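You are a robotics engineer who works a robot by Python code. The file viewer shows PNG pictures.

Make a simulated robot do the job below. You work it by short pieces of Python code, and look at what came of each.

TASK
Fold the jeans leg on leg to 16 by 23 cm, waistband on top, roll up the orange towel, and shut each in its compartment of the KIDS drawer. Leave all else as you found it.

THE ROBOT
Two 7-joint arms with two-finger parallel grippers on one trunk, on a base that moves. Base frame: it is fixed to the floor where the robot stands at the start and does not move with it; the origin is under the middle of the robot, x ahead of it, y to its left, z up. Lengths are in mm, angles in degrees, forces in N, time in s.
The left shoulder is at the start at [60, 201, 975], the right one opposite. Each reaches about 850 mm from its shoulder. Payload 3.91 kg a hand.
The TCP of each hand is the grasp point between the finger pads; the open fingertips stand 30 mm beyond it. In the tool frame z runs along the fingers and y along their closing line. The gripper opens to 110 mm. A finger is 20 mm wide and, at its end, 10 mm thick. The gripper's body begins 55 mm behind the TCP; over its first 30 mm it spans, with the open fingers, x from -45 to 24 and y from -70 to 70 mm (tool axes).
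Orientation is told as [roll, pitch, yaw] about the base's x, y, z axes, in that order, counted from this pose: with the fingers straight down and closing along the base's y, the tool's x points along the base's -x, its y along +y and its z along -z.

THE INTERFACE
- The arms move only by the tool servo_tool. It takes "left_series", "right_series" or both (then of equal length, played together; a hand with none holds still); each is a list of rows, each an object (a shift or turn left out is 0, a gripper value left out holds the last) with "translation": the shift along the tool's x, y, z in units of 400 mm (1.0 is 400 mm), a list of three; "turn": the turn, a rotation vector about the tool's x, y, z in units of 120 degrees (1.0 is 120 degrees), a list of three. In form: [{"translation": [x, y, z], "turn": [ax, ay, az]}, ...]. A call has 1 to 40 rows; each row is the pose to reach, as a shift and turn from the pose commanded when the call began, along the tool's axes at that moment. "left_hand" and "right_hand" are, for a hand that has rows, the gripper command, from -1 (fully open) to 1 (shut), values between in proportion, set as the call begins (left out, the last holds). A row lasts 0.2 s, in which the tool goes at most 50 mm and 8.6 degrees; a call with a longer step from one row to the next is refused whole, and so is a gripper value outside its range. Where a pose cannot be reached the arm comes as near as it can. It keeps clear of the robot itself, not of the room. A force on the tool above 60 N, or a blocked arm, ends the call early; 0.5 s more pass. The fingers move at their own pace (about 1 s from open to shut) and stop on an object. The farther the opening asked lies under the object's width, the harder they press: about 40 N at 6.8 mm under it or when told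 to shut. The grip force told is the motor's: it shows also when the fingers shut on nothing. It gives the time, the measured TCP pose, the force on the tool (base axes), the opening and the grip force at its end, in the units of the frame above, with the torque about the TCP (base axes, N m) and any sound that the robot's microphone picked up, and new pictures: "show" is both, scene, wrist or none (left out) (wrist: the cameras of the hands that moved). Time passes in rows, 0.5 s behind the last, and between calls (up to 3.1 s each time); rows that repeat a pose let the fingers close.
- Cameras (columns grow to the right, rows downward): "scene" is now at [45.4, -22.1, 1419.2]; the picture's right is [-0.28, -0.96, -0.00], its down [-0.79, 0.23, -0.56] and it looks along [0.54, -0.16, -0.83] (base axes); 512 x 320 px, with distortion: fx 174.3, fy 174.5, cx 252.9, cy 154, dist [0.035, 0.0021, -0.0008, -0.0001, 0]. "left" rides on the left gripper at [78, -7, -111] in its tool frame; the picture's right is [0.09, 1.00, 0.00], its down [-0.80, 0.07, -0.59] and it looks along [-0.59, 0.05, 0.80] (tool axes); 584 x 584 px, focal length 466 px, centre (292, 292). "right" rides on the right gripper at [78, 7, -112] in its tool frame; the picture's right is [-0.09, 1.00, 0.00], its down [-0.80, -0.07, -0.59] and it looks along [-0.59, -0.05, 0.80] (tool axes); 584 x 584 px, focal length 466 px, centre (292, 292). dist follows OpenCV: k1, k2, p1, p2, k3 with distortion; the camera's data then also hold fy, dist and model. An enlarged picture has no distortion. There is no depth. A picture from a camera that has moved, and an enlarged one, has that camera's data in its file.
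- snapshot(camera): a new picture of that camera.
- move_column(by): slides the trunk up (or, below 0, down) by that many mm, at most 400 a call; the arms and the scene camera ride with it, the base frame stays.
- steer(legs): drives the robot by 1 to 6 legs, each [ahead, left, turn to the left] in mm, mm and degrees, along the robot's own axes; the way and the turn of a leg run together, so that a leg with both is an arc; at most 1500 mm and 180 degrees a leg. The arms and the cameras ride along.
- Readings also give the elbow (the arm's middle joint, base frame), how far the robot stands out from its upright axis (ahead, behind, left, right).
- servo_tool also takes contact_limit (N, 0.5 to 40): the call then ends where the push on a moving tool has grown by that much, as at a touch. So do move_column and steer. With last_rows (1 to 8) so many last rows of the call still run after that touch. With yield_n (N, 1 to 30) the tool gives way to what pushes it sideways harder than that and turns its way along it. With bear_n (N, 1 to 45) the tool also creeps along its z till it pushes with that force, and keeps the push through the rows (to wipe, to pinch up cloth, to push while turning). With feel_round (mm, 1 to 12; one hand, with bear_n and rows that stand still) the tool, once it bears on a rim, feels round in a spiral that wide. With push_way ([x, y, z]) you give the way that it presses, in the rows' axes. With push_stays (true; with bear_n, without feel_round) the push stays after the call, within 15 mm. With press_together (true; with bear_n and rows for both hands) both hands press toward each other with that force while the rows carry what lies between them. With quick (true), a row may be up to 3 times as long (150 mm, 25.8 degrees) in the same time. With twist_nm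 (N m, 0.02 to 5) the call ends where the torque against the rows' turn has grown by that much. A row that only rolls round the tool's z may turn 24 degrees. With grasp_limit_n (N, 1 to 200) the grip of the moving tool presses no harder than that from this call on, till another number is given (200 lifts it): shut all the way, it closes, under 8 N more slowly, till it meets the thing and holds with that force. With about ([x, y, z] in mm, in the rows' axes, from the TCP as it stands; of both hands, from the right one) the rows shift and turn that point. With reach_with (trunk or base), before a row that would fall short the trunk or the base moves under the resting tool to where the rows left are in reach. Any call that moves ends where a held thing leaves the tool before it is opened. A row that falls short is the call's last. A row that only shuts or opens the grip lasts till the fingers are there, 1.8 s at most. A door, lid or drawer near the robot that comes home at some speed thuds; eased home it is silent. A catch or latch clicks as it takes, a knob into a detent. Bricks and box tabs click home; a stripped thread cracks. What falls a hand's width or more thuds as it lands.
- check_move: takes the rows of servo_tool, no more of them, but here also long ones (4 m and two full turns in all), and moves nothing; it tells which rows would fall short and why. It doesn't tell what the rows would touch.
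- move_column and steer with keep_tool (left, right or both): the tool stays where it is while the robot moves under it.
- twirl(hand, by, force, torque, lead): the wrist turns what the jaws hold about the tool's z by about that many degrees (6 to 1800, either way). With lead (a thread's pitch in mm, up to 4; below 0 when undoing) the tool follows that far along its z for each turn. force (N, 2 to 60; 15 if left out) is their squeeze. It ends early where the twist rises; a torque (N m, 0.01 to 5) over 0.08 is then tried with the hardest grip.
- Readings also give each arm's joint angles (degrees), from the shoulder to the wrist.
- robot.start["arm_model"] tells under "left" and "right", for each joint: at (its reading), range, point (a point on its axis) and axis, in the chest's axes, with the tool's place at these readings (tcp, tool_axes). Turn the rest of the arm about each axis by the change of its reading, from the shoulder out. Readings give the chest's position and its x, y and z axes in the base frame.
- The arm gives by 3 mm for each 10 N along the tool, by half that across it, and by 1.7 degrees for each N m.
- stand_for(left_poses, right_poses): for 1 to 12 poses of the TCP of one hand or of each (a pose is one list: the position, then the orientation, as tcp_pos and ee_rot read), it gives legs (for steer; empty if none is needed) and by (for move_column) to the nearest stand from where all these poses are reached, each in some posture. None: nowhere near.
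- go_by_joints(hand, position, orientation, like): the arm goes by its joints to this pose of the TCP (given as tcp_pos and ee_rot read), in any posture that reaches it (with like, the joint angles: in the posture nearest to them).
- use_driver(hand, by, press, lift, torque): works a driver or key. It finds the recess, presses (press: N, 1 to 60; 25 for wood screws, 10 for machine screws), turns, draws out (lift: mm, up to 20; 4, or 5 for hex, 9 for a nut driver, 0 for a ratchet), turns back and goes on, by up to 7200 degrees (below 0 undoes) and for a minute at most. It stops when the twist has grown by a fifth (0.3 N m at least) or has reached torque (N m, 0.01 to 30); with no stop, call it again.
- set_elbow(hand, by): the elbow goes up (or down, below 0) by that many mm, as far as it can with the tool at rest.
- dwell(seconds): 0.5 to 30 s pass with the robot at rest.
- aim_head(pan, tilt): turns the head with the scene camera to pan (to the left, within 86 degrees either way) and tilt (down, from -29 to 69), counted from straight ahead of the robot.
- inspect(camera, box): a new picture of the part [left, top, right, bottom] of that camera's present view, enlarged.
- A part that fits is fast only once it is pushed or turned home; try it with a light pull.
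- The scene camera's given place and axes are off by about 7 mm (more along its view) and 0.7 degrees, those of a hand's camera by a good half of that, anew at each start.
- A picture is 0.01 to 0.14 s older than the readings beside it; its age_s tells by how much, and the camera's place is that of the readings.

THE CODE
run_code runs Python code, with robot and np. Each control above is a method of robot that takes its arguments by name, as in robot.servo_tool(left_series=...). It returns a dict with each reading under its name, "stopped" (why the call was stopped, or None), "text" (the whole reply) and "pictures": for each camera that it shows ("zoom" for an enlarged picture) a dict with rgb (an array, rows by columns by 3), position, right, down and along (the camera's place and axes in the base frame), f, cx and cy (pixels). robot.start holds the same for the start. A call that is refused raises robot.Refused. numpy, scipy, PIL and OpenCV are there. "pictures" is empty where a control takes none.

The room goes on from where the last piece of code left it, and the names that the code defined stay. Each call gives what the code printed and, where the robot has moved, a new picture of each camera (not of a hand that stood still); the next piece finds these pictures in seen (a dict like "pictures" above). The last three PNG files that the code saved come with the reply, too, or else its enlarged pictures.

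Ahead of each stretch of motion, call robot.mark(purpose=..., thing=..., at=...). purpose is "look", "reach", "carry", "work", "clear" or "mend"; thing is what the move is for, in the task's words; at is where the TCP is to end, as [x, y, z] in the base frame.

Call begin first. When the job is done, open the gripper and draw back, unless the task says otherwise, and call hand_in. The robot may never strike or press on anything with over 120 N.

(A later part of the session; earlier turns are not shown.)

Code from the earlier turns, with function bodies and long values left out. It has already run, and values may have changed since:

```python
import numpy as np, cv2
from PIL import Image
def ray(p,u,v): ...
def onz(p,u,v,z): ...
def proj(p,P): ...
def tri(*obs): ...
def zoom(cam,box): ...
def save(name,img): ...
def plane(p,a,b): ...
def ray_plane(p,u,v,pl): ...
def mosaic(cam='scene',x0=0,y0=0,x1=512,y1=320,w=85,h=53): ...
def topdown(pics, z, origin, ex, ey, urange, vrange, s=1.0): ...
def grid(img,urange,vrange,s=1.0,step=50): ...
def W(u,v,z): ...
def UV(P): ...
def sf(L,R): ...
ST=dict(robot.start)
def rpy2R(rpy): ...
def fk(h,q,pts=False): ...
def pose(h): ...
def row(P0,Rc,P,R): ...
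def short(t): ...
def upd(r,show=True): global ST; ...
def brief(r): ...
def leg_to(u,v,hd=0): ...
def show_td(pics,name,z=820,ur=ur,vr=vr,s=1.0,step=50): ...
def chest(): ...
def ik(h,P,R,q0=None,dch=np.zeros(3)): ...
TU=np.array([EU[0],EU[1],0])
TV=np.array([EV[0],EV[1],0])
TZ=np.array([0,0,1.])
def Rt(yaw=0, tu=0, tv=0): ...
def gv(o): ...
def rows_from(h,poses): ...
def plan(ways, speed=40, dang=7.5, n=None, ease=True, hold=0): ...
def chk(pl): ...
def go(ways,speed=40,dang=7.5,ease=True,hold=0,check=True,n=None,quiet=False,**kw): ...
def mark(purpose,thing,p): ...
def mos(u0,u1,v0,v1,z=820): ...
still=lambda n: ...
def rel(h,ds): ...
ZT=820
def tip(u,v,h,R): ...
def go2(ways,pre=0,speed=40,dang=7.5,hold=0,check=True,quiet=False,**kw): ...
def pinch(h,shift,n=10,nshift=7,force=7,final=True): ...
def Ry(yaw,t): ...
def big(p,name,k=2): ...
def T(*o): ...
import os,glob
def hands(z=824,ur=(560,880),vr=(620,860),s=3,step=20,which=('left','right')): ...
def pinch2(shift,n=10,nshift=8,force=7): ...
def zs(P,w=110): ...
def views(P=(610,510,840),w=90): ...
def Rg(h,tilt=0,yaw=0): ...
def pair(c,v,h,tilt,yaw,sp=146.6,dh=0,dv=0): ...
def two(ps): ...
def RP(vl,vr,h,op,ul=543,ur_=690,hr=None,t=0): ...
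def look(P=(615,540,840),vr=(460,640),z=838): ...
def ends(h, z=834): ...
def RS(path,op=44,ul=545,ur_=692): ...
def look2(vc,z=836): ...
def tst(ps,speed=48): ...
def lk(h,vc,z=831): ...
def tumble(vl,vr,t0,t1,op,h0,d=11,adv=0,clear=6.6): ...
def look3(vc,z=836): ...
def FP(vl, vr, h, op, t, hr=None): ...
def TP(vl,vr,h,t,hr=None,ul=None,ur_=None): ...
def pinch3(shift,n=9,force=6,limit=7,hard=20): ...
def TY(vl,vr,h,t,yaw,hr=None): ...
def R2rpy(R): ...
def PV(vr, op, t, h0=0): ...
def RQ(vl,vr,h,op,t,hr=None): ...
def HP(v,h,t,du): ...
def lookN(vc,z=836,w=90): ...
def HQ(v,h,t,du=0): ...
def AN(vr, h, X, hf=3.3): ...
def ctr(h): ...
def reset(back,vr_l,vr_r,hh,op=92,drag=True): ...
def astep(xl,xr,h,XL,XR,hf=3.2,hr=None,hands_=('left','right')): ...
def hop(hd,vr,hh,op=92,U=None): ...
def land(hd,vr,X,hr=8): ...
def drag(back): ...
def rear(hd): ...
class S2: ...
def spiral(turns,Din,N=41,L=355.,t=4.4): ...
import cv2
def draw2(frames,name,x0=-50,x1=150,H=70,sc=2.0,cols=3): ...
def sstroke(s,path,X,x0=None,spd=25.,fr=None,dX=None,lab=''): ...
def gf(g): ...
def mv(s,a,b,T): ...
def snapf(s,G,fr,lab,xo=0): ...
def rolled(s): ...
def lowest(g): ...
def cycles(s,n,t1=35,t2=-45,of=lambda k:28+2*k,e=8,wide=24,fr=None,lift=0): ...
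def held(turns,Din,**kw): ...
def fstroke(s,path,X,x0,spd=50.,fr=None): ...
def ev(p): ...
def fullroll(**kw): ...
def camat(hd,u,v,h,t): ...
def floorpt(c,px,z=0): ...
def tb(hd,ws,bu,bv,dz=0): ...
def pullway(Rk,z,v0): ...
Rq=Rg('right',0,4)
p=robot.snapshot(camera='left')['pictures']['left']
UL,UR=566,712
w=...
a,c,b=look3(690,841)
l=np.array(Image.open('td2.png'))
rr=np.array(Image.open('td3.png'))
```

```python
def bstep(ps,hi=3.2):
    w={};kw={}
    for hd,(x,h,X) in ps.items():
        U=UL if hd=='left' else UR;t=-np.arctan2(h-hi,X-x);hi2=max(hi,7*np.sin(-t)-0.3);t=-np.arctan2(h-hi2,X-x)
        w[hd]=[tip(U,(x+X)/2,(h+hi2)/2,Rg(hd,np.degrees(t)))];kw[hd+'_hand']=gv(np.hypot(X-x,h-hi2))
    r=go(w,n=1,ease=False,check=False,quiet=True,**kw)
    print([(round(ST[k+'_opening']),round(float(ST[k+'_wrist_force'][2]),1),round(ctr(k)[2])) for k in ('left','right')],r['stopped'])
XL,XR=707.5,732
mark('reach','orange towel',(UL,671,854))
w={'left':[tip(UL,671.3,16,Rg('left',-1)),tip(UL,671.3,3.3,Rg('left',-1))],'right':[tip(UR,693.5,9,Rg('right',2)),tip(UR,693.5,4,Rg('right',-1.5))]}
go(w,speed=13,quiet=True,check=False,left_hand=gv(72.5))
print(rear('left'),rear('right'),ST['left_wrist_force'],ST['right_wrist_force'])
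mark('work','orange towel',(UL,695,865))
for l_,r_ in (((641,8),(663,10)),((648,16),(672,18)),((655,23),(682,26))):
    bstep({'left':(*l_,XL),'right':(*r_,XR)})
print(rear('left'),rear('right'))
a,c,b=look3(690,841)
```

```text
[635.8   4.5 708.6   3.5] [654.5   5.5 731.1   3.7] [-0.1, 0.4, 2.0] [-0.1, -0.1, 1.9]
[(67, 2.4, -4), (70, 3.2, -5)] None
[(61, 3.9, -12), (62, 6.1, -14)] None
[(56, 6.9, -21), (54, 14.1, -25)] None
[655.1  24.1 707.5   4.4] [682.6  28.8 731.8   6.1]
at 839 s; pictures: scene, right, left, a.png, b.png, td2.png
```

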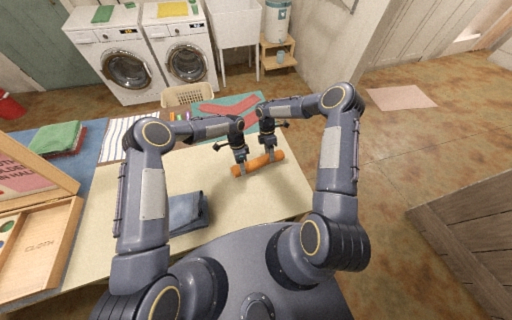

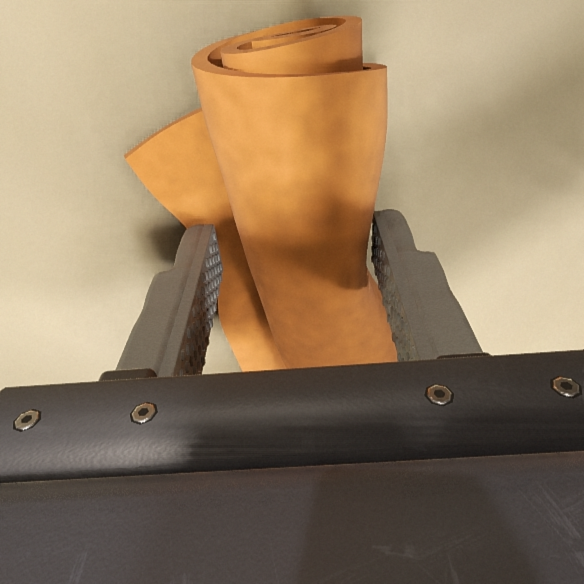

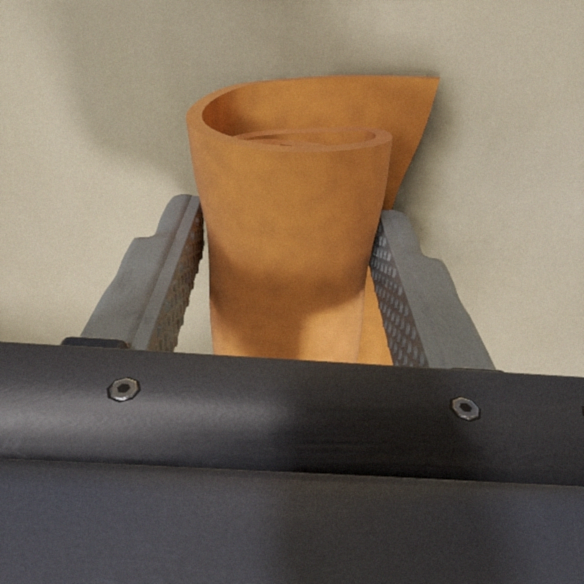

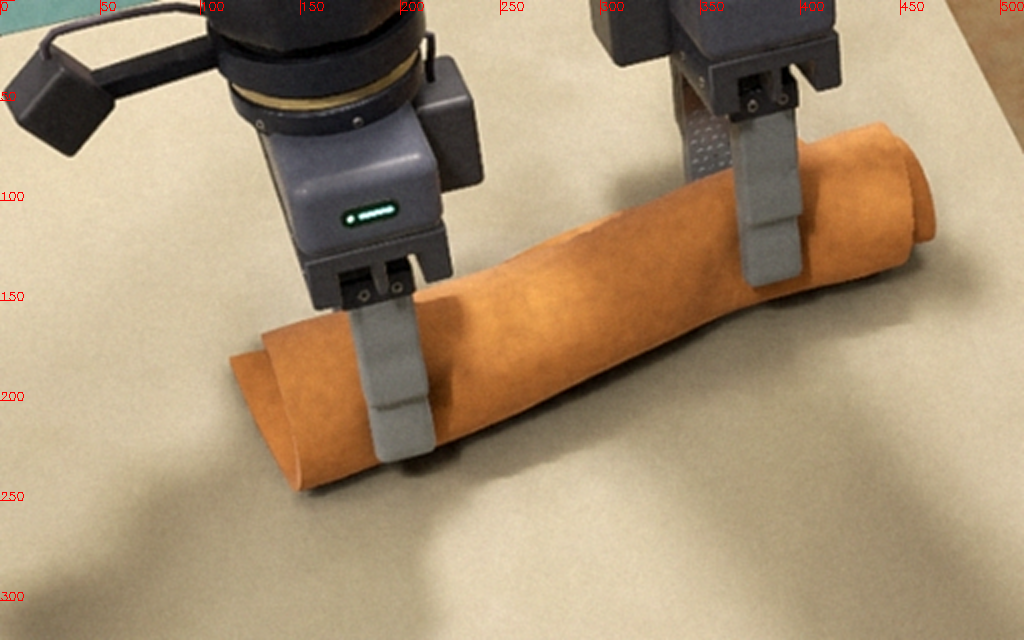

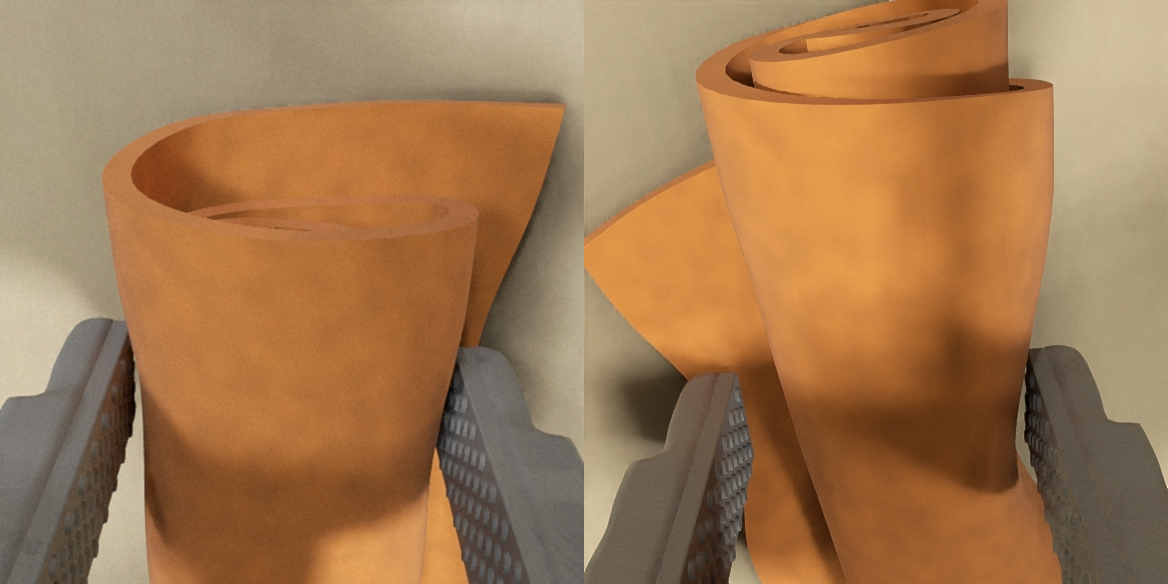

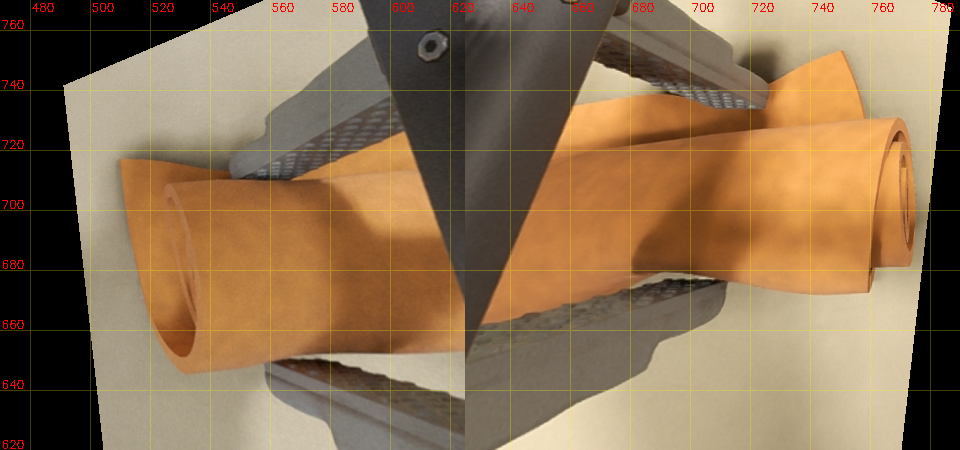

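```python
astep(660,692,28.5,XL,XR,hf=1.8,hr=33)
print(rear('left'),rear('right'))
UR=668
v,h,t=ctr('right')
w1={'right':[tip(712,v+2,50,Rg('right',t+6))]};Rq=Rt(97,0,3);w2={'right':[w1['right'][0],tip(UR,699,55,Rq),tip(UR,699,1,Rq)]}
print(chk(plan(w2,14,8)))
a,c,b=look3(690,841)
```

```text
[(52, 4.5, -25), (46, 14.2, -33)] None
[661.   27.4 707.8   5.1] [693.6  32.7 732.6   7.5]
rows 11 every row is in reach
True
at 840 s; pictures: scene, right, left, a.png, b.png, td2.png
```

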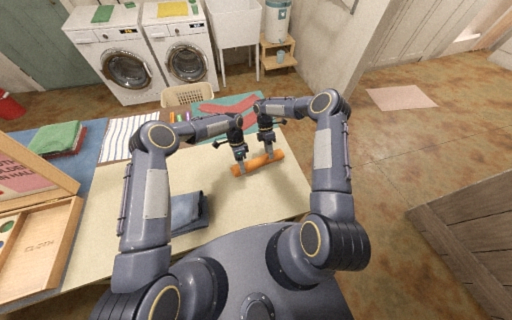

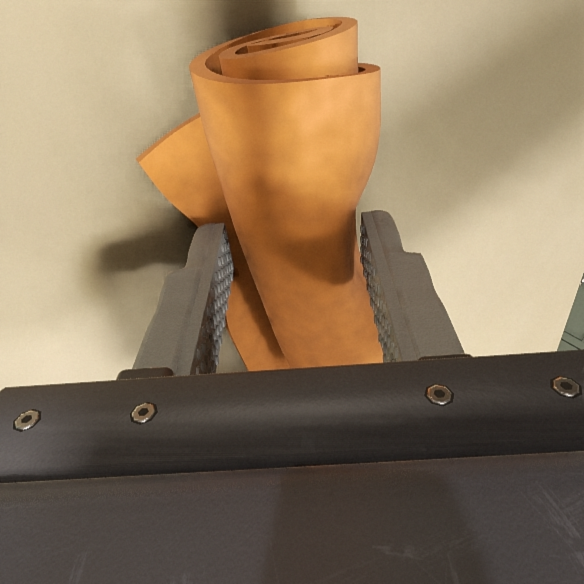

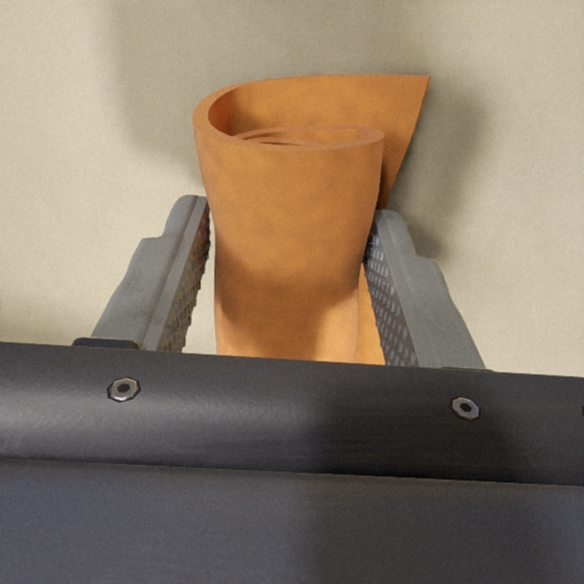

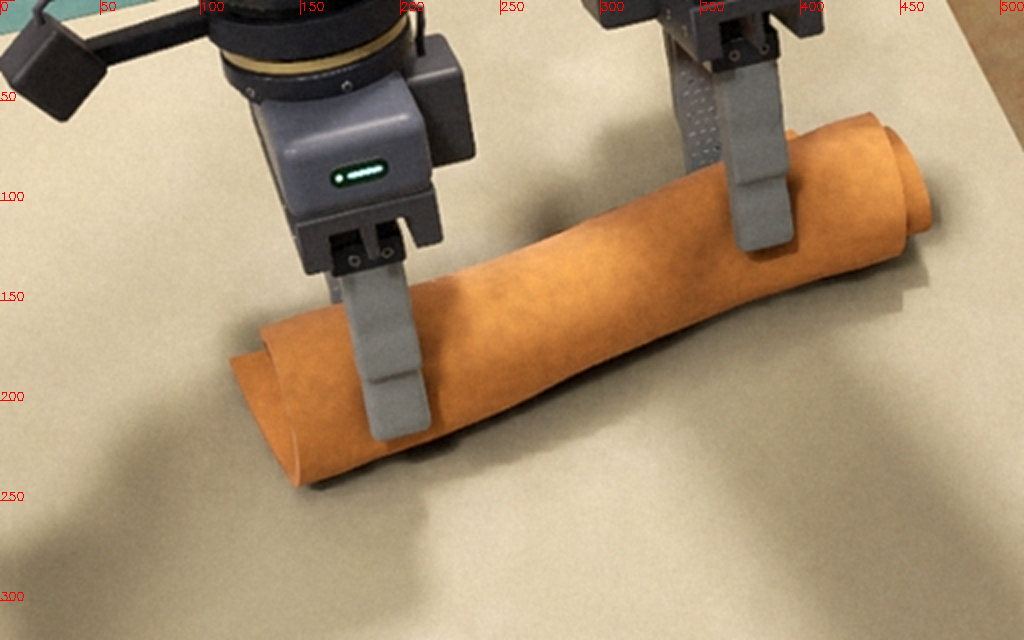

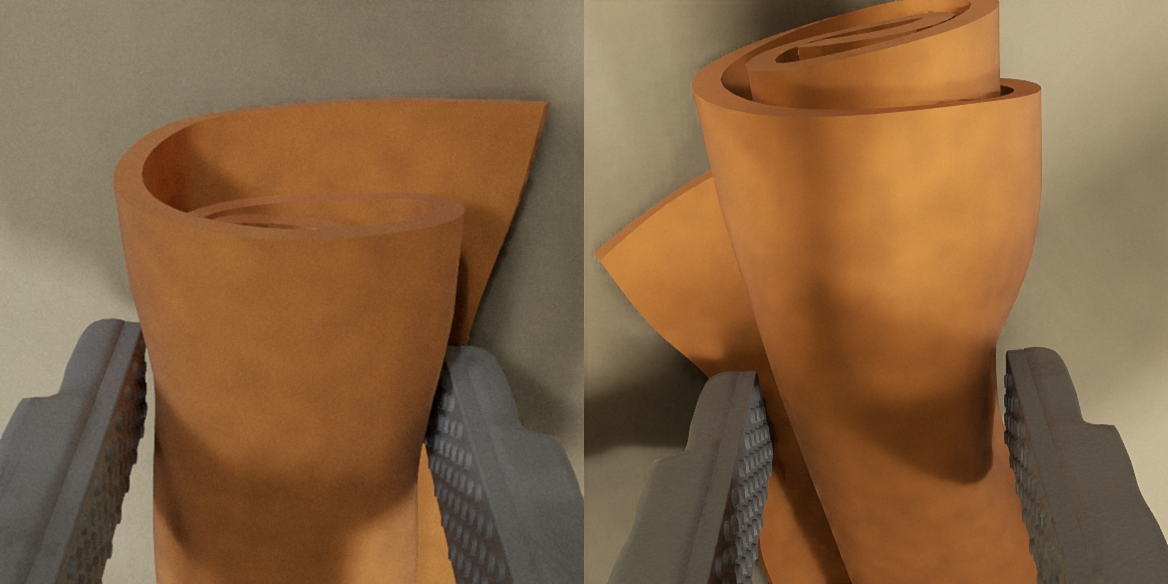

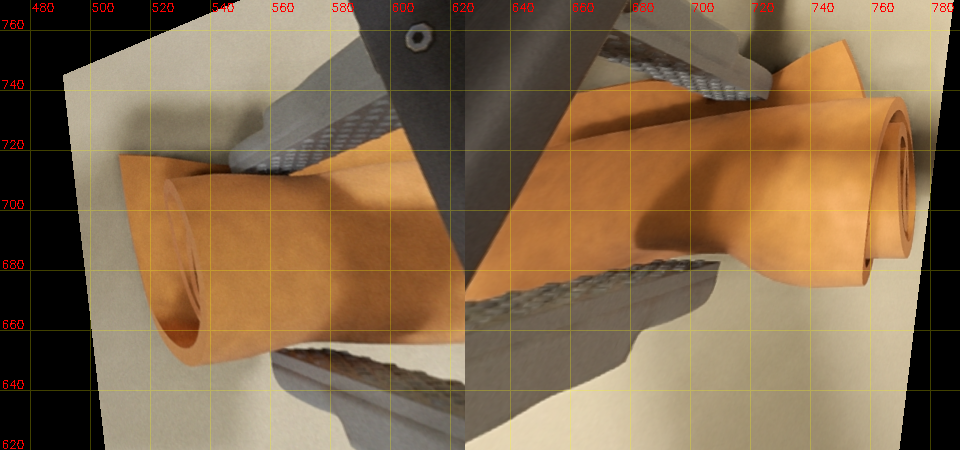

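```python
UR=658
v,h,t=ctr('right')
Rq=Rt(96,0,5)
w1={'right':[tip(712,v+2,50,Rg('right',t+6))]};w2={'right':[w1['right'][0],tip(UR,699,55,Rq),tip(UR,699,1.5,Rq)]}
assert chk(plan(w2,14,8))
mark('reach','orange towel',(UR,699,ZT+85))
go(w1,speed=14,quiet=True,ease=False,check=False)
go({'right':[tip(UR,699,55,Rq)]},speed=14,dang=8,ease=False,quiet=True,right_hand=gv(82))
print(rear('right'))
p=robot.snapshot(camera='right')['pictures']['right'];show_td([p],'td2.png',z=841,ur=(580,760),vr=(640,770),s=4.5,step=10);show_td([p],'td3.png',z=824,ur=(580,760),vr=(700,770),s=4.5,step=10)
a=zs((640,690,880),110);big(a,'a.png')
```

```text
rows 12 every row is in reach
rows 5 every row is in reach
[658.   55.2 740.1  55.6]
at 843 s; pictures: scene, right, td2.png, td3.png, a.png
```

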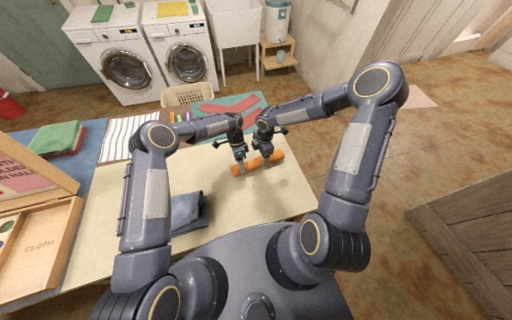

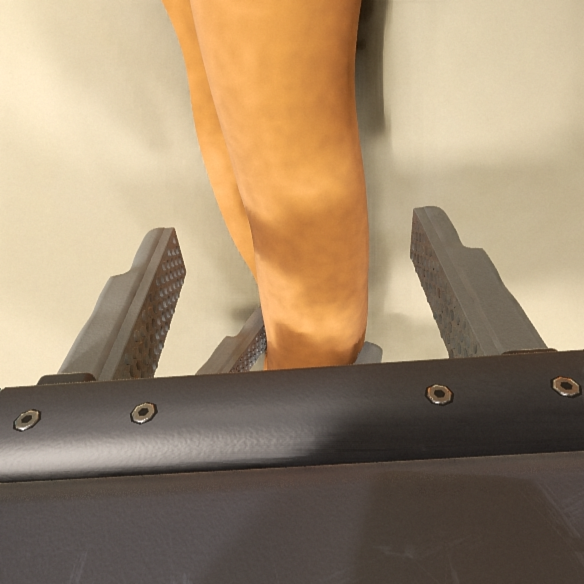

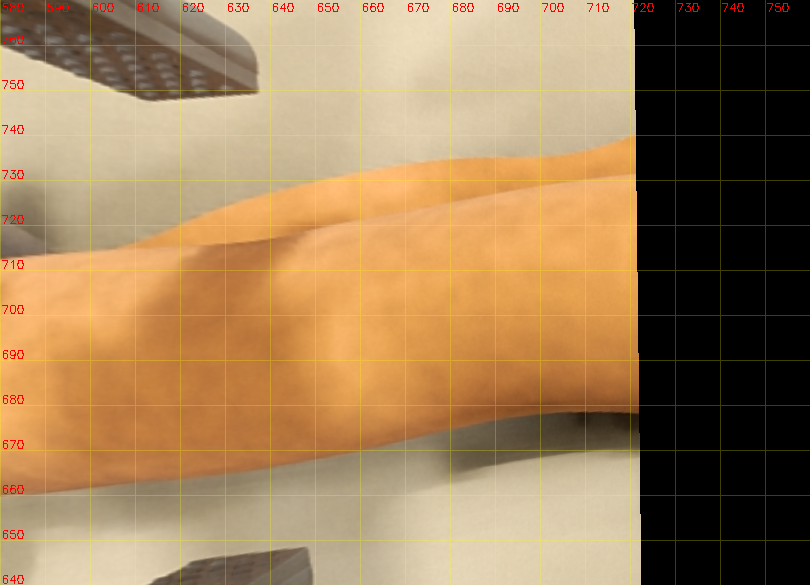

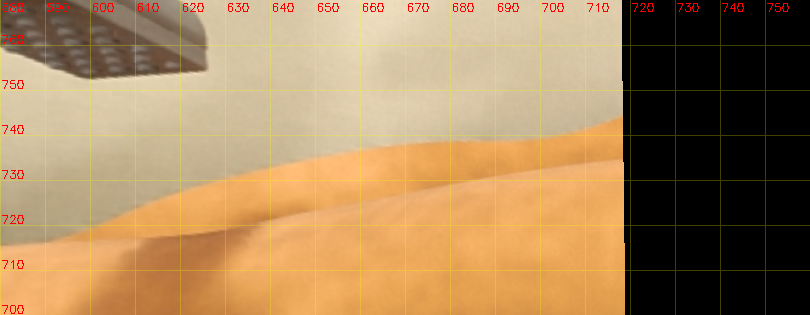

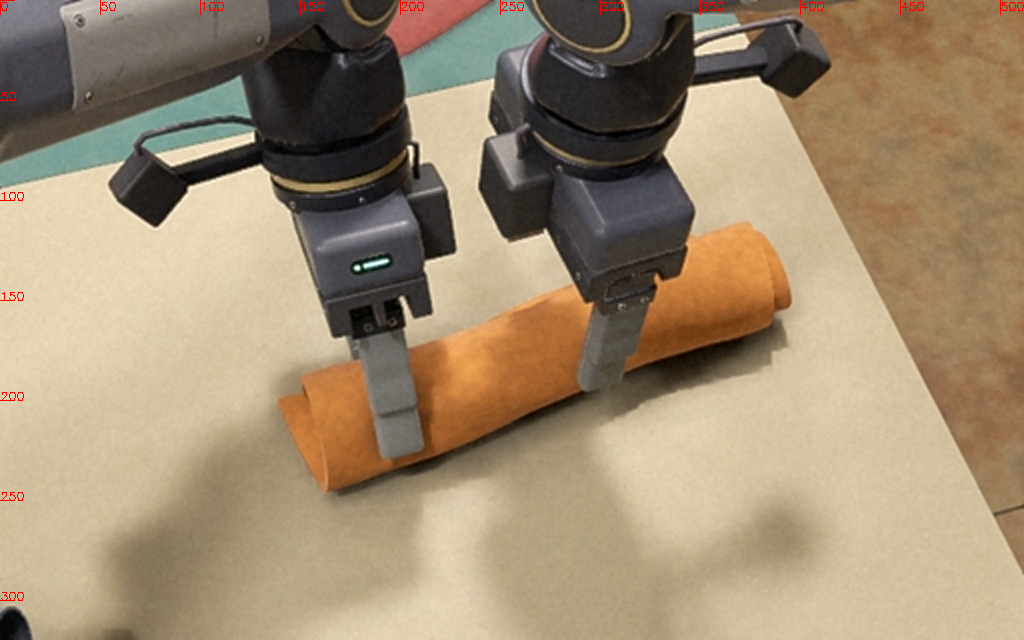

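```python
Rq=Rt(97,0,5);UR=656
mark('reach','orange towel',(UR,702,851))
go({'right':[tip(UR,702.5,22,Rq),tip(UR,702.5,1.6,Rq)]},speed=16,quiet=True,right_hand=gv(80))
print(rear('right'),ST['right_wrist_force'])
r=go({'right':[tip(UR,698,1.6,Rq)]},n=6,ease=False,check=False,hold=2,right_hand=1,grasp_limit_n=6,quiet=True)
print(ST['right_opening'])
v,h,t=ctr('left')
mark('clear','orange towel',(400,660,960))
w={'left':[tip(UL,v+5,h+14,Rg('left',t+3)),tip(UL-10,v+5,h+60,Rg('left',t+16)),(400,660,965,Rt(-55,12))]}
pl=plan(w,26,8);pl['left_series']=still(2)+pl['left_series']
assert chk(pl)
r=upd(robot.servo_tool(**pl,left_hand=gv(58)))
a=zs((645,690,845),85);big(a,'a.png')
```

```text
rows 5 every row is in reach
[662.7   1.1 741.9   0.8] [-0.5, 0.1, 0.3]
49.6
rows 12 every row is in reach
t=850.3 stopped=None
 L uvz=[400.2 659.9 962.9] rpy=[  9.6  -6.9 -55.4] F=[0.2 0.  0. ] M=[0.04, 0.02, 0.02] open=58.0 grip=0.0 q=[-17  33   5 116 -46  36   4]
 R uvz=[659.  698.3 852.1] rpy=[-0.7 -4.9 97.3] F=[ 0.1 -0.7  1.1] M=[0.02, -0.04, 0.0] open=26.4 grip=4.7 q=[ 18  51  24 103 -56  42 -53]
 base uv=[492.2 237.6] hd=0.2 chest z=1104
at 850 s; pictures: scene, right, left, a.png
```

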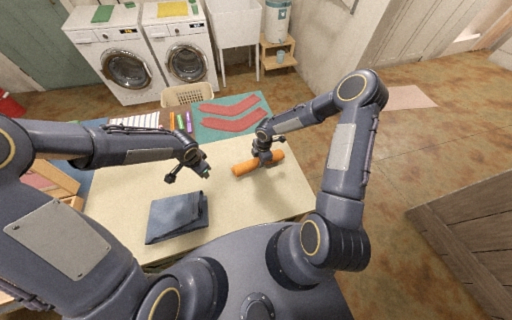

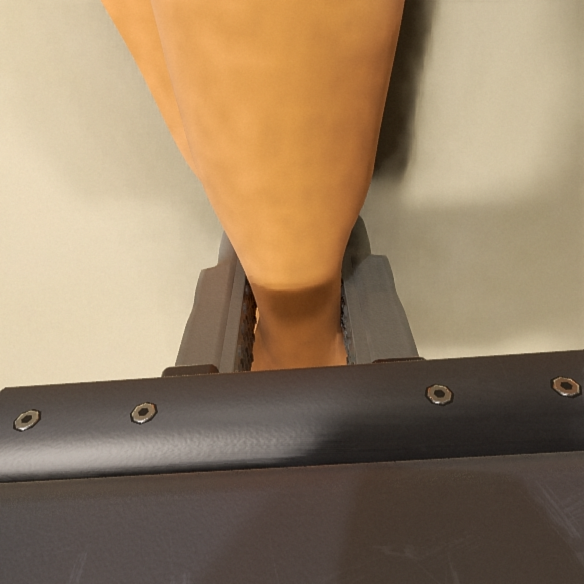

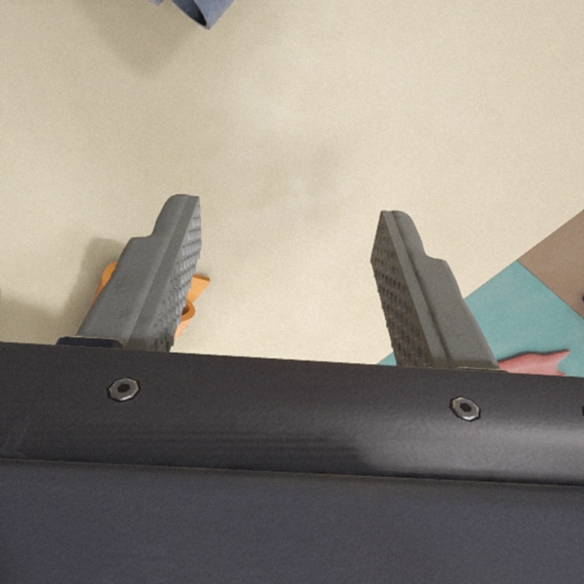

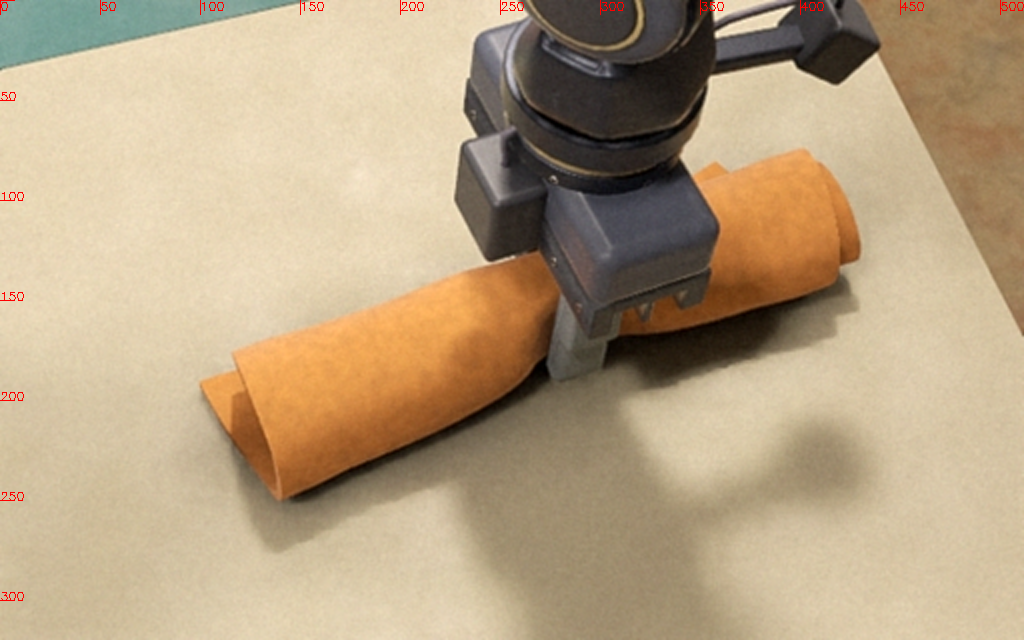

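```python
mark('carry','orange towel',(660,640,975))
r=go({'right':[(659,696,885,Rt(97,0,5)),(660,640,975,Rt(95,0,5))]},speed=24)
a=zs((650,640,930),120);big(a,'a.png')
```

```text
rows 7 every row is in reach
t=852.2 stopped=None
 L uvz=[400.2 660.  963.4] rpy=[  9.5  -6.8 -55.4] F=[-0.   0.2  0. ] M=[0.0, 0.03, 0.01] open=58.0 grip=0.0 q=[-17  33   5 116 -46  36   4]
 R uvz=[659.4 640.3 974.5] rpy=[-0.3 -4.7 95.3] F=[-0.2 -0.3 -0.4] M=[-0.03, -0.04, 0.01] open=26.1 grip=3.9 q=[ 21  30  34 115 -41  51 -56]
 base uv=[492.1 237.6] hd=0.2 chest z=1104
at 854 s; pictures: scene, right, a.png
```

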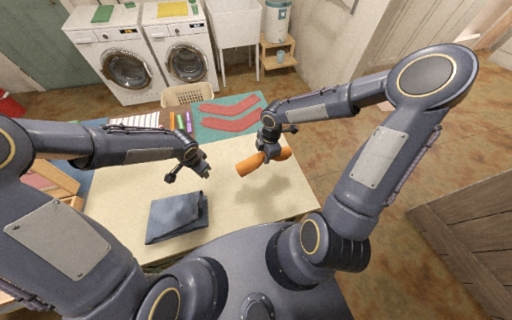

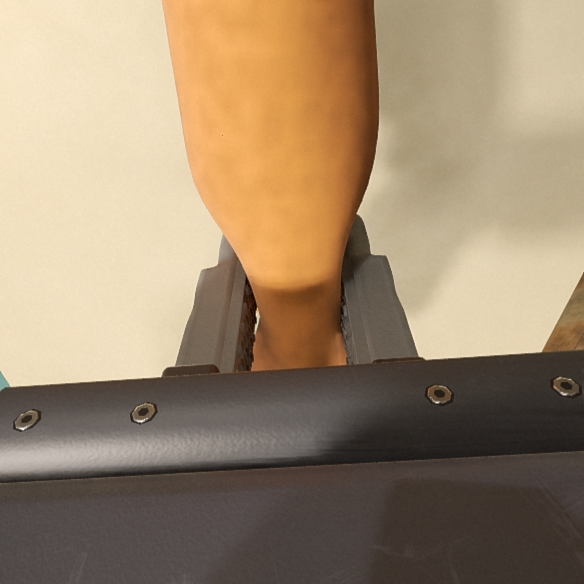

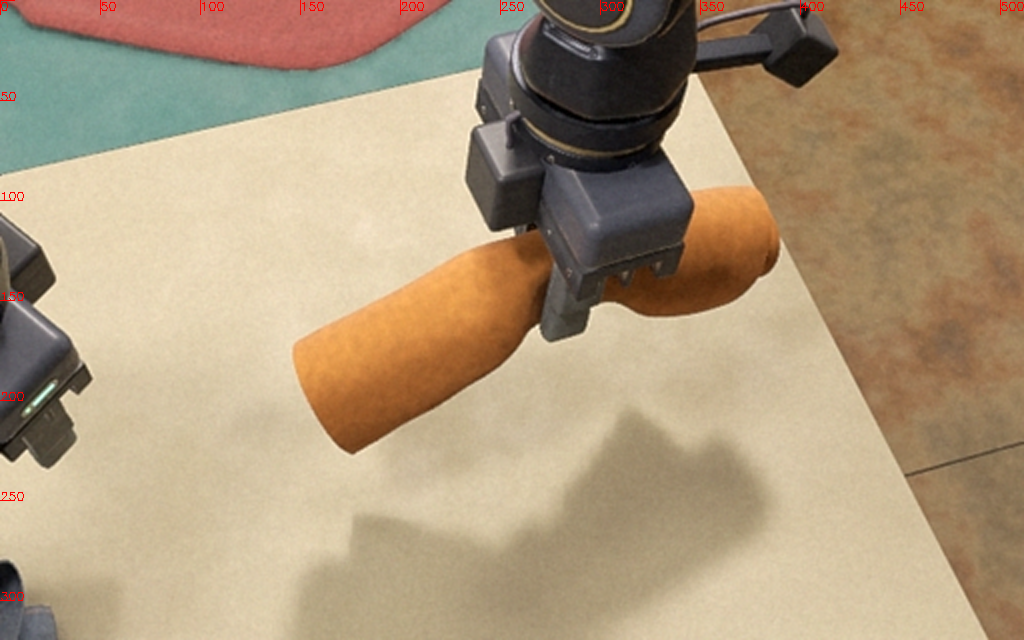

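```python
mark('reach','KIDS drawer',(578,312,963))
r=upd(robot.steer(legs=[[-130,0,0],[-218,-178,0]]))
mark('look','KIDS drawer',(578,312,963))
r=upd(robot.aim_head(pan=24,tilt=50),show=False)
a=zs((353,420,700),190);big(a,'a.png')
```

```text
t=856.5 stopped=None
 L uvz=[575.8 310.  962.2] rpy=[  9.5  -6.7 -55.4] F=[0.3 0.2 0. ] M=[0.04, 0.04, 0.03] open=58.0 grip=0.2 q=[-17  33   5 116 -46  36   4]
 R uvz=[835.4 290.9 974. ] rpy=[-0.1 -4.7 94.8] F=[-0.4 -0.2 -0.1] M=[-0.03, -0.03, 0.01] open=26.1 grip=4.4 q=[ 21  30  34 114 -41  52 -55]
 base uv=[ 666.9 -116.5] hd=-0.1 chest z=1104
at 858 s; pictures: scene, right, left, a.png
```

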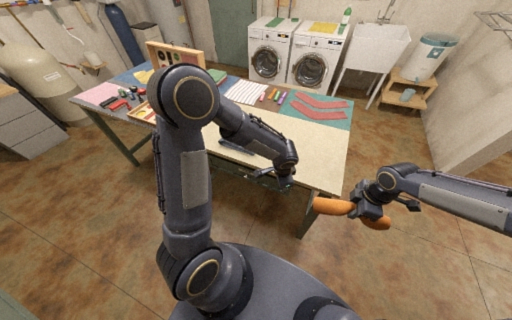

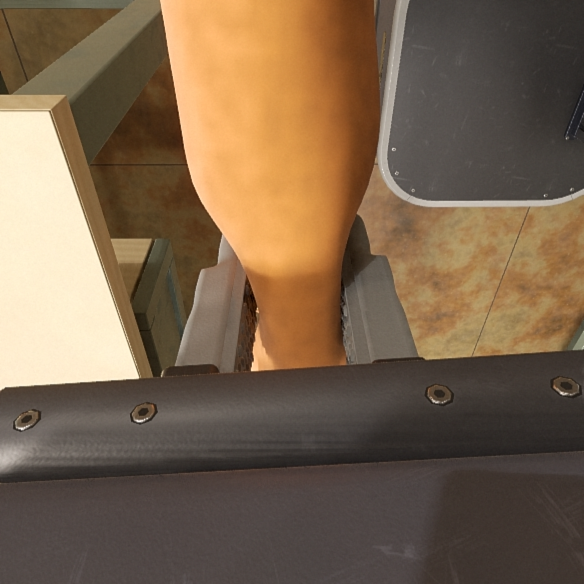

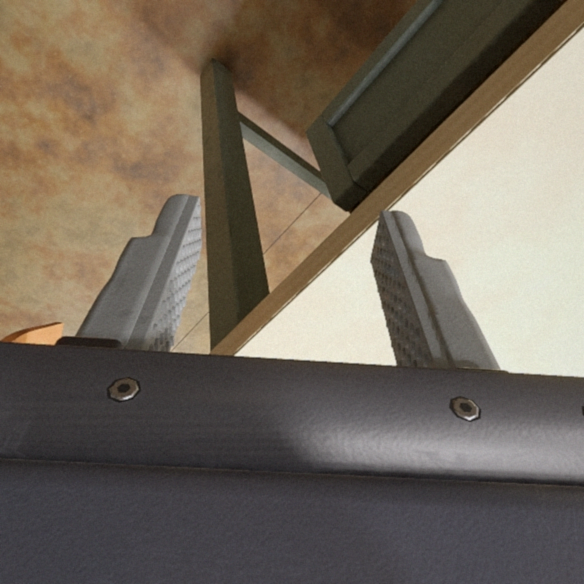

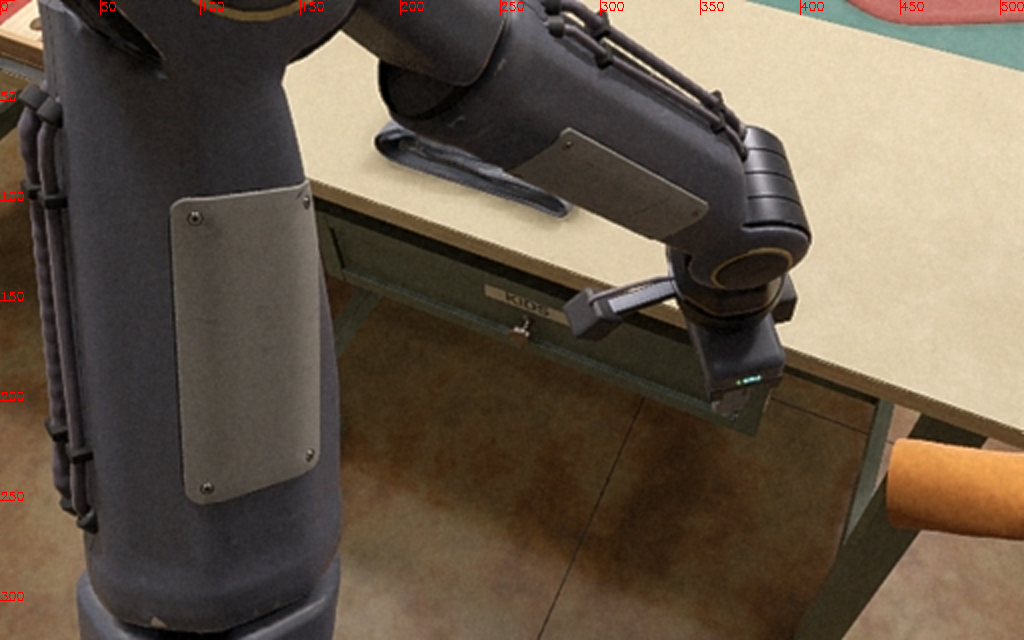

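```python
def frontview(p,v,ur_=(0,750),zr=(560,860),s=1.3,name='f.png',step=50):
    U,Z=np.meshgrid(np.arange(ur_[0],ur_[1],1/s),np.arange(zr[1],zr[0],-1/s))
    P=np.outer(U.ravel(),TU)+np.outer(np.full(U.size,v),TV)+np.outer(Z.ravel(),TZ)
    d=P-np.array(p['position']);x=d@np.array(p['right']);y=d@np.array(p['down']);z=d@np.array(p['along'])
    mx=(p['cx']+p['f']*x/z).reshape(U.shape).astype(np.float32);my=(p['cy']+p['f']*y/z).reshape(U.shape).astype(np.float32)
    im=cv2.remap(p['rgb'],mx,my,cv2.INTER_CUBIC);im=np.clip(255*(im/255.)**0.6,0,255).astype(np.uint8)
    save(name,grid(im,ur_,zr,s,step))
frontview(a,430)
k=zs((355,415,700),45);big(k,'a.png')
```

```text
at 858 s; pictures: f.png, a.png
```

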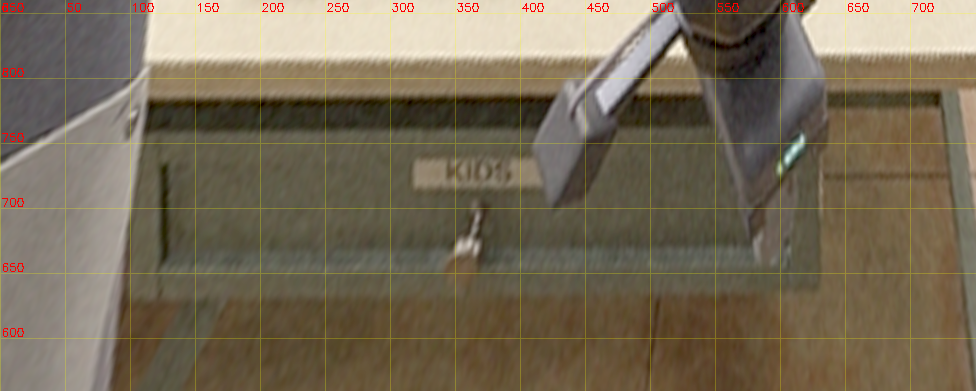

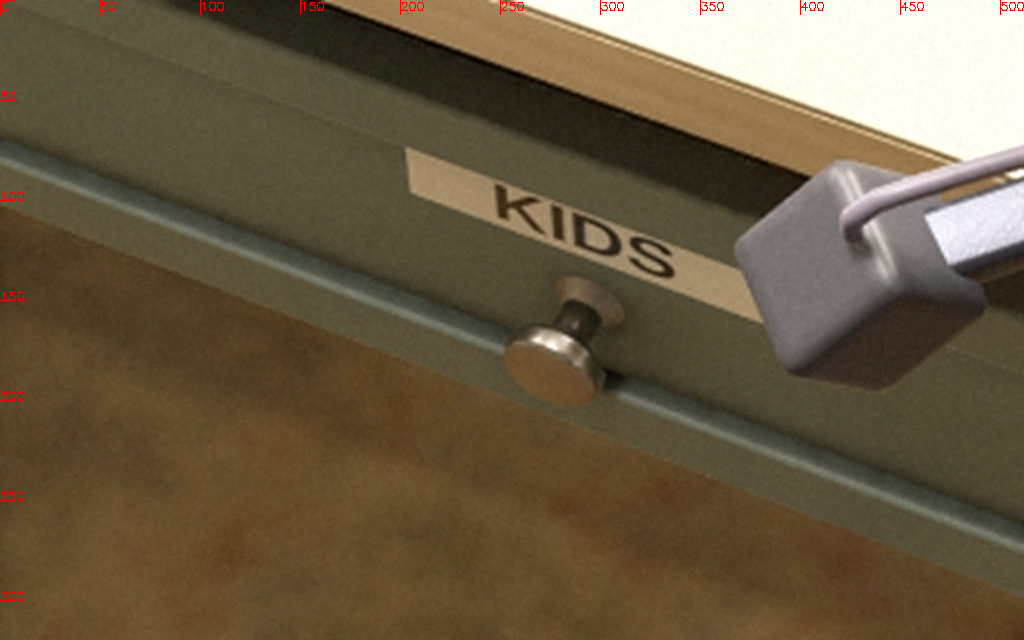

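```python
def onv(p,x,y,v):
    o,d=ray(p,x,y);o=UV(o);d=UV(d);return o+d*(v-o[1])/d[1]
def onu(p,x,y,u):
    o,d=ray(p,x,y);o=UV(o);d=UV(d);return o+d*(u-o[0])/d[0]
kb=onv(k,295,152,430);print(kb,[onv(k,276,183,v) for v in (405,400,395,390)])
KS=k
Rk=Rt(0,45)
mark('reach','KIDS drawer',(364,330,765))
r=go({'left':[(480,300,890,Rt(-30,28)),(364,330,765,Rk)]},speed=38,dang=8,left_hand=gv(56))
p=robot.snapshot(camera='left')['pictures']['left'];big(p,'b.png')
```

```text
[369.8 430.  695.4] [array([371.3, 405. , 703. ]), array([374.1, 400. , 712. ]), array([376.8, 395. , 721. ]), array([379.6, 390. , 730.1])]
rows 10 every row is in reach
t=861.5 stopped=None
 L uvz=[362.7 330.5 765. ] rpy=[  0.2 -45.1  -0.2] F=[-0.1  0.1 -0.1] M=[0.02, 0.01, 0.0] open=54.8 grip=0.1 q=[  89   95   61  120 -164   51   58]
 R uvz=[835.2 289.6 974.7] rpy=[-0.2 -4.7 94.8] F=[-0.  -0.6  0. ] M=[0.02, -0.06, 0.01] open=26.1 grip=4.1 q=[ 21  30  34 114 -41  52 -55]
 base uv=[ 667.  -116.7] hd=-0.1 chest z=1104
at 862 s; pictures: scene, left, b.png
```

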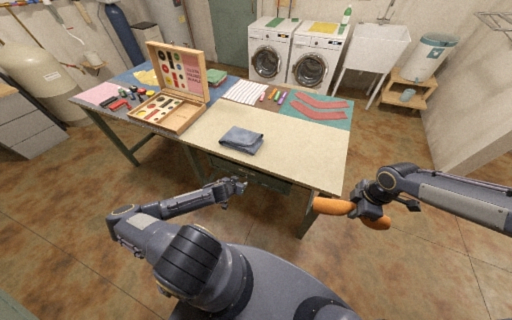

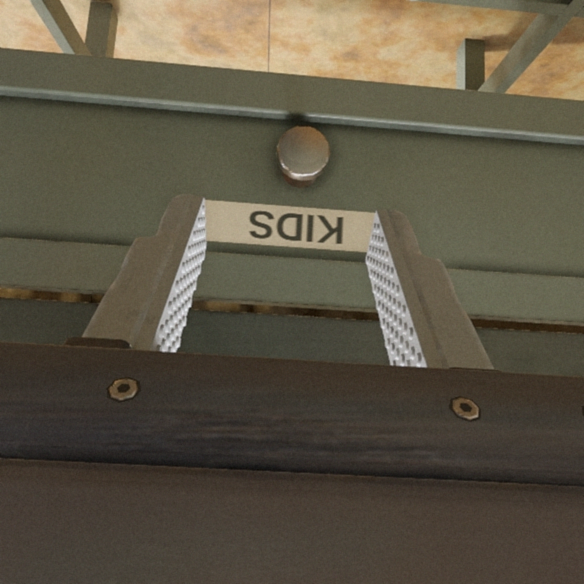

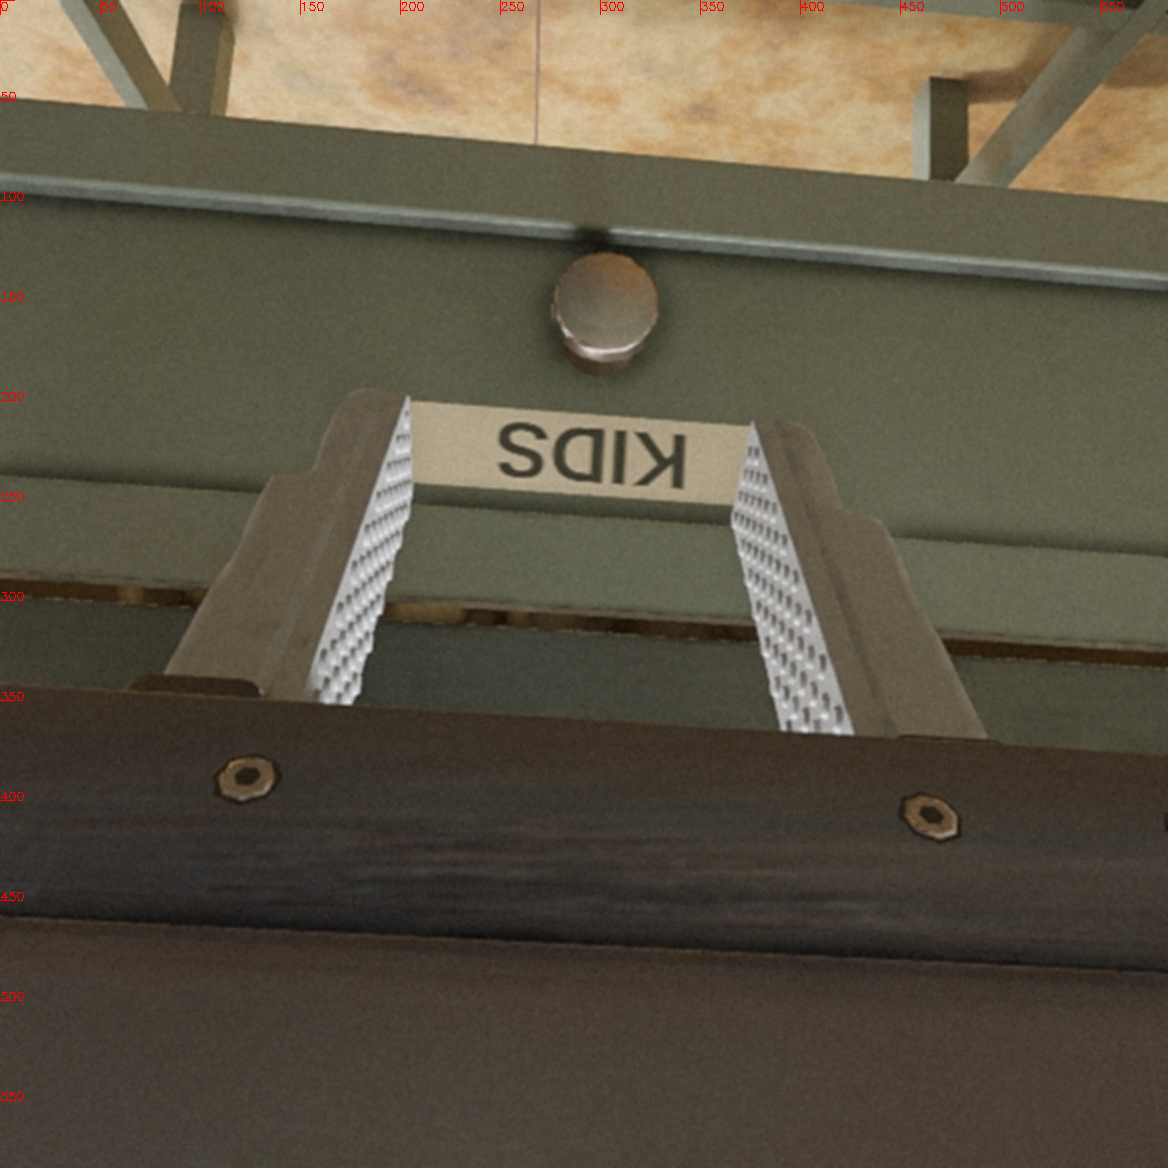

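```python
X,e=tri((p,303,150.5),(KS,276,183));print(UV(X),e,'cam',UV(np.array(p['position'])))
for v in (395,400,405,410):print(v,onv(p,303,150.5,v),np.linalg.norm(onv(p,277,152,v)-onv(p,329,156,v)))
print('base',[onv(p,299,168,v) for v in (425,430,435)])
print('front top/bottom',onv(p,295,305,425),onv(p,300,74,425))
print(ST['left_elbow'],UV(np.array(ST['left_elbow'],float)))
b0=UV(np.array([*ST['robot x, y, heading'][:2],0]))
for pit in (45,38,52):
    print(pit,tb('left',[(362,v,708,Rt(0,pit)) for v in range(395,-10,-40)],b0[0],b0[1]))
```

```text
[360.2 418.8 680.3] [4.0, 4.0] cam [369.3 196.6 788.1]
395 [357.8 395.  693.3] 23.586728200942588
400 [357.6 400.  690.9] 24.181074053041588
405 [357.3 405.  688.5] 24.77541990514053
410 [357.  410.  686.1] 25.369765757239474
base [array([357.6, 425. , 688.7]), array([357.4, 430. , 686.5]), array([357.1, 435. , 684.3])]
front top/bottom [355.5 425.  760. ] [360.1 425.  635.9]
[6.0, -167.0, 959.0] [160.2 -47.6 959. ]
45 ('5, 6, 7, 8, 9, 10, 11', 'joint 2, 5 at its end (1 is at the shoulder)')
38 ('7, 8, 9, 10, 11', 'joint 1, 5 at its end (1 is at the shoulder)')
52 ('1, 2, 3, 4, 5, 6, 7, 8, 9, 10, 11', 'joint 2, 5 at its end (1 is at the shoulder)')
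at 862 s; pictures: scene
```

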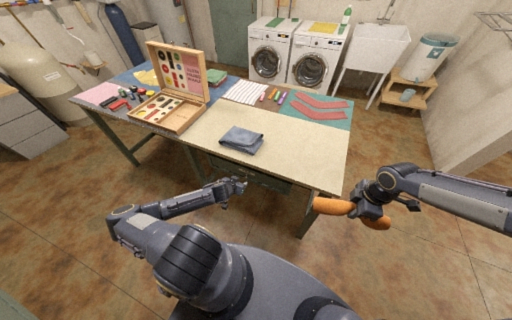

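```python
def fkw(h,q):
    c,A=chest();p,r=fk(h,q);return UV(c+A@p),A@r
q0=np.array(ST['left_joint angles'],float)
Rk=Rt(0,45)
for seed in ([89,95,61,120,16,-51,-122],[40,70,20,120,0,-30,-60],[10,60,0,110,0,-30,0],[60,85,40,120,10,-45,-100]):
    q=np.array(seed,float);out=[]
    for v,z in ((365,735),(400,705),(300,705),(200,705),(100,705),(20,705)):
        q,e=ik('left',W(360,v,z),Rk,q);out.append((np.round(q).astype(int).tolist(),round(e,1)))
    print(out)
    q1=np.array(out[0][0],float)
    tr=[]
    for f in np.linspace(0,1,9):
        P,R=fkw('left',q0+(q1-q0)*f);tp=P+UV(R[:,2])*30;cam=P+UV(R@[100,-7,-111]);tr.append((np.round(tp).astype(int).tolist(),np.round(cam).astype(int).tolist()))
    print('   ',tr)
```

```text
[([84, 98, 61, 111, 16, -47, -123], np.float64(0.0)), ([78, 102, 61, 101, 16, -43, -123], np.float64(0.0)), ([95, 102, 54, 116, 6, -44, -123], np.float64(0.0)), ([115, 100, 45, 126, -5, -38, -124], np.float64(0.0)), ([127, 89, 30, 130, -34, -30, -102], np.float64(0.0)), ([127, 78, 13, 128, -72, -36, -67], np.float64(0.0))]
    [([362, 351, 745], [369, 180, 773]), ([437, 333, 738], [387, 172, 773]), ([495, 329, 767], [408, 180, 775]), ([521, 344, 812], [429, 201, 781]), ([511, 375, 850], [439, 230, 788]), ([473, 409, 862], [431, 258, 789]), ([421, 430, 837], [409, 269, 776]), ([377, 425, 783], [383, 254, 757]), ([355, 386, 717], [363, 215, 746])]
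[([52, 70, 22, 111, -6, -42, -55], np.float64(0.0)), ([49, 75, 21, 101, -5, -38, -55], np.float64(0.0)), ([60, 75, 18, 116, -16, -49, -54], np.float64(0.0)), ([72, 76, 11, 126, -31, -58, -55], np.float64(0.0)), ([85, 77, -1, 130, -51, -64, -55], np.float64(0.0)), ([95, 78, -13, 128, -68, -68, -53], np.float64(0.0))]
    [([362, 351, 745], [369, 180, 773]), ([444, 321, 721], [395, 162, 768]), ([505, 292, 722], [417, 150, 768]), ([543, 279, 737], [437, 147, 768]), ([557, 289, 751], [451, 153, 768]), ([546, 315, 754], [456, 168, 765]), ([509, 349, 744], [445, 189, 756]), ([447, 376, 727], [415, 207, 746]), ([364, 384, 713], [370, 214, 742])]
[([21, 67, -13, 111, -17, -48, -11], np.float64(0.0)), ([21, 73, -12, 101, -17, -44, -10], np.float64(0.0)), ([26, 74, -15, 116, -21, -61, -14], np.float64(0.0)), ([35, 79, -20, 126, -29, -78, -19], np.float64(0.0)), ([47, 88, -29, 130, -41, -95, -25], np.float64(0.0)), ([59, 96, -39, 128, -51, -106, -31], np.float64(0.0))]
    [([362, 351, 745], [369, 180, 773]), ([471, 307, 707], [417, 152, 761]), ([543, 253, 693], [448, 123, 757]), ([580, 213, 692], [466, 100, 757]), ([588, 202, 690], [473, 91, 757]), ([570, 221, 681], [471, 99, 752]), ([524, 264, 670], [454, 123, 742]), ([450, 322, 675], [419, 163, 735]), ([357, 383, 714], [366, 213, 745])]
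[([72, 83, 46, 111, 8, -42, -94], np.float64(0.0)), ([68, 87, 45, 101, 8, -39, -94], np.float64(0.0)), ([83, 88, 41, 116, -5, -44, -93], np.float64(0.0)), ([100, 88, 34, 126, -20, -43, -93], np.float64(0.0)), ([121, 86, 26, 130, -41, -34, -91], np.float64(0.0)), ([127, 78, 13, 128, -72, -36, -67], np.float64(0.0))]
    [([362, 351, 745], [369, 180, 773]), ([436, 328, 731], [387, 167, 772]), ([494, 314, 746], [408, 166, 773]), ([528, 318, 777], [428, 177, 776]), ([534, 340, 806], [443, 196, 780]), ([513, 374, 817], [444, 220, 778]), ([472, 402, 802], [430, 237, 769]), ([419, 410, 765], [402, 238, 755]), ([365, 387, 717], [370, 217, 745])]
at 862 s; pictures: none, as the robot has not moved
```

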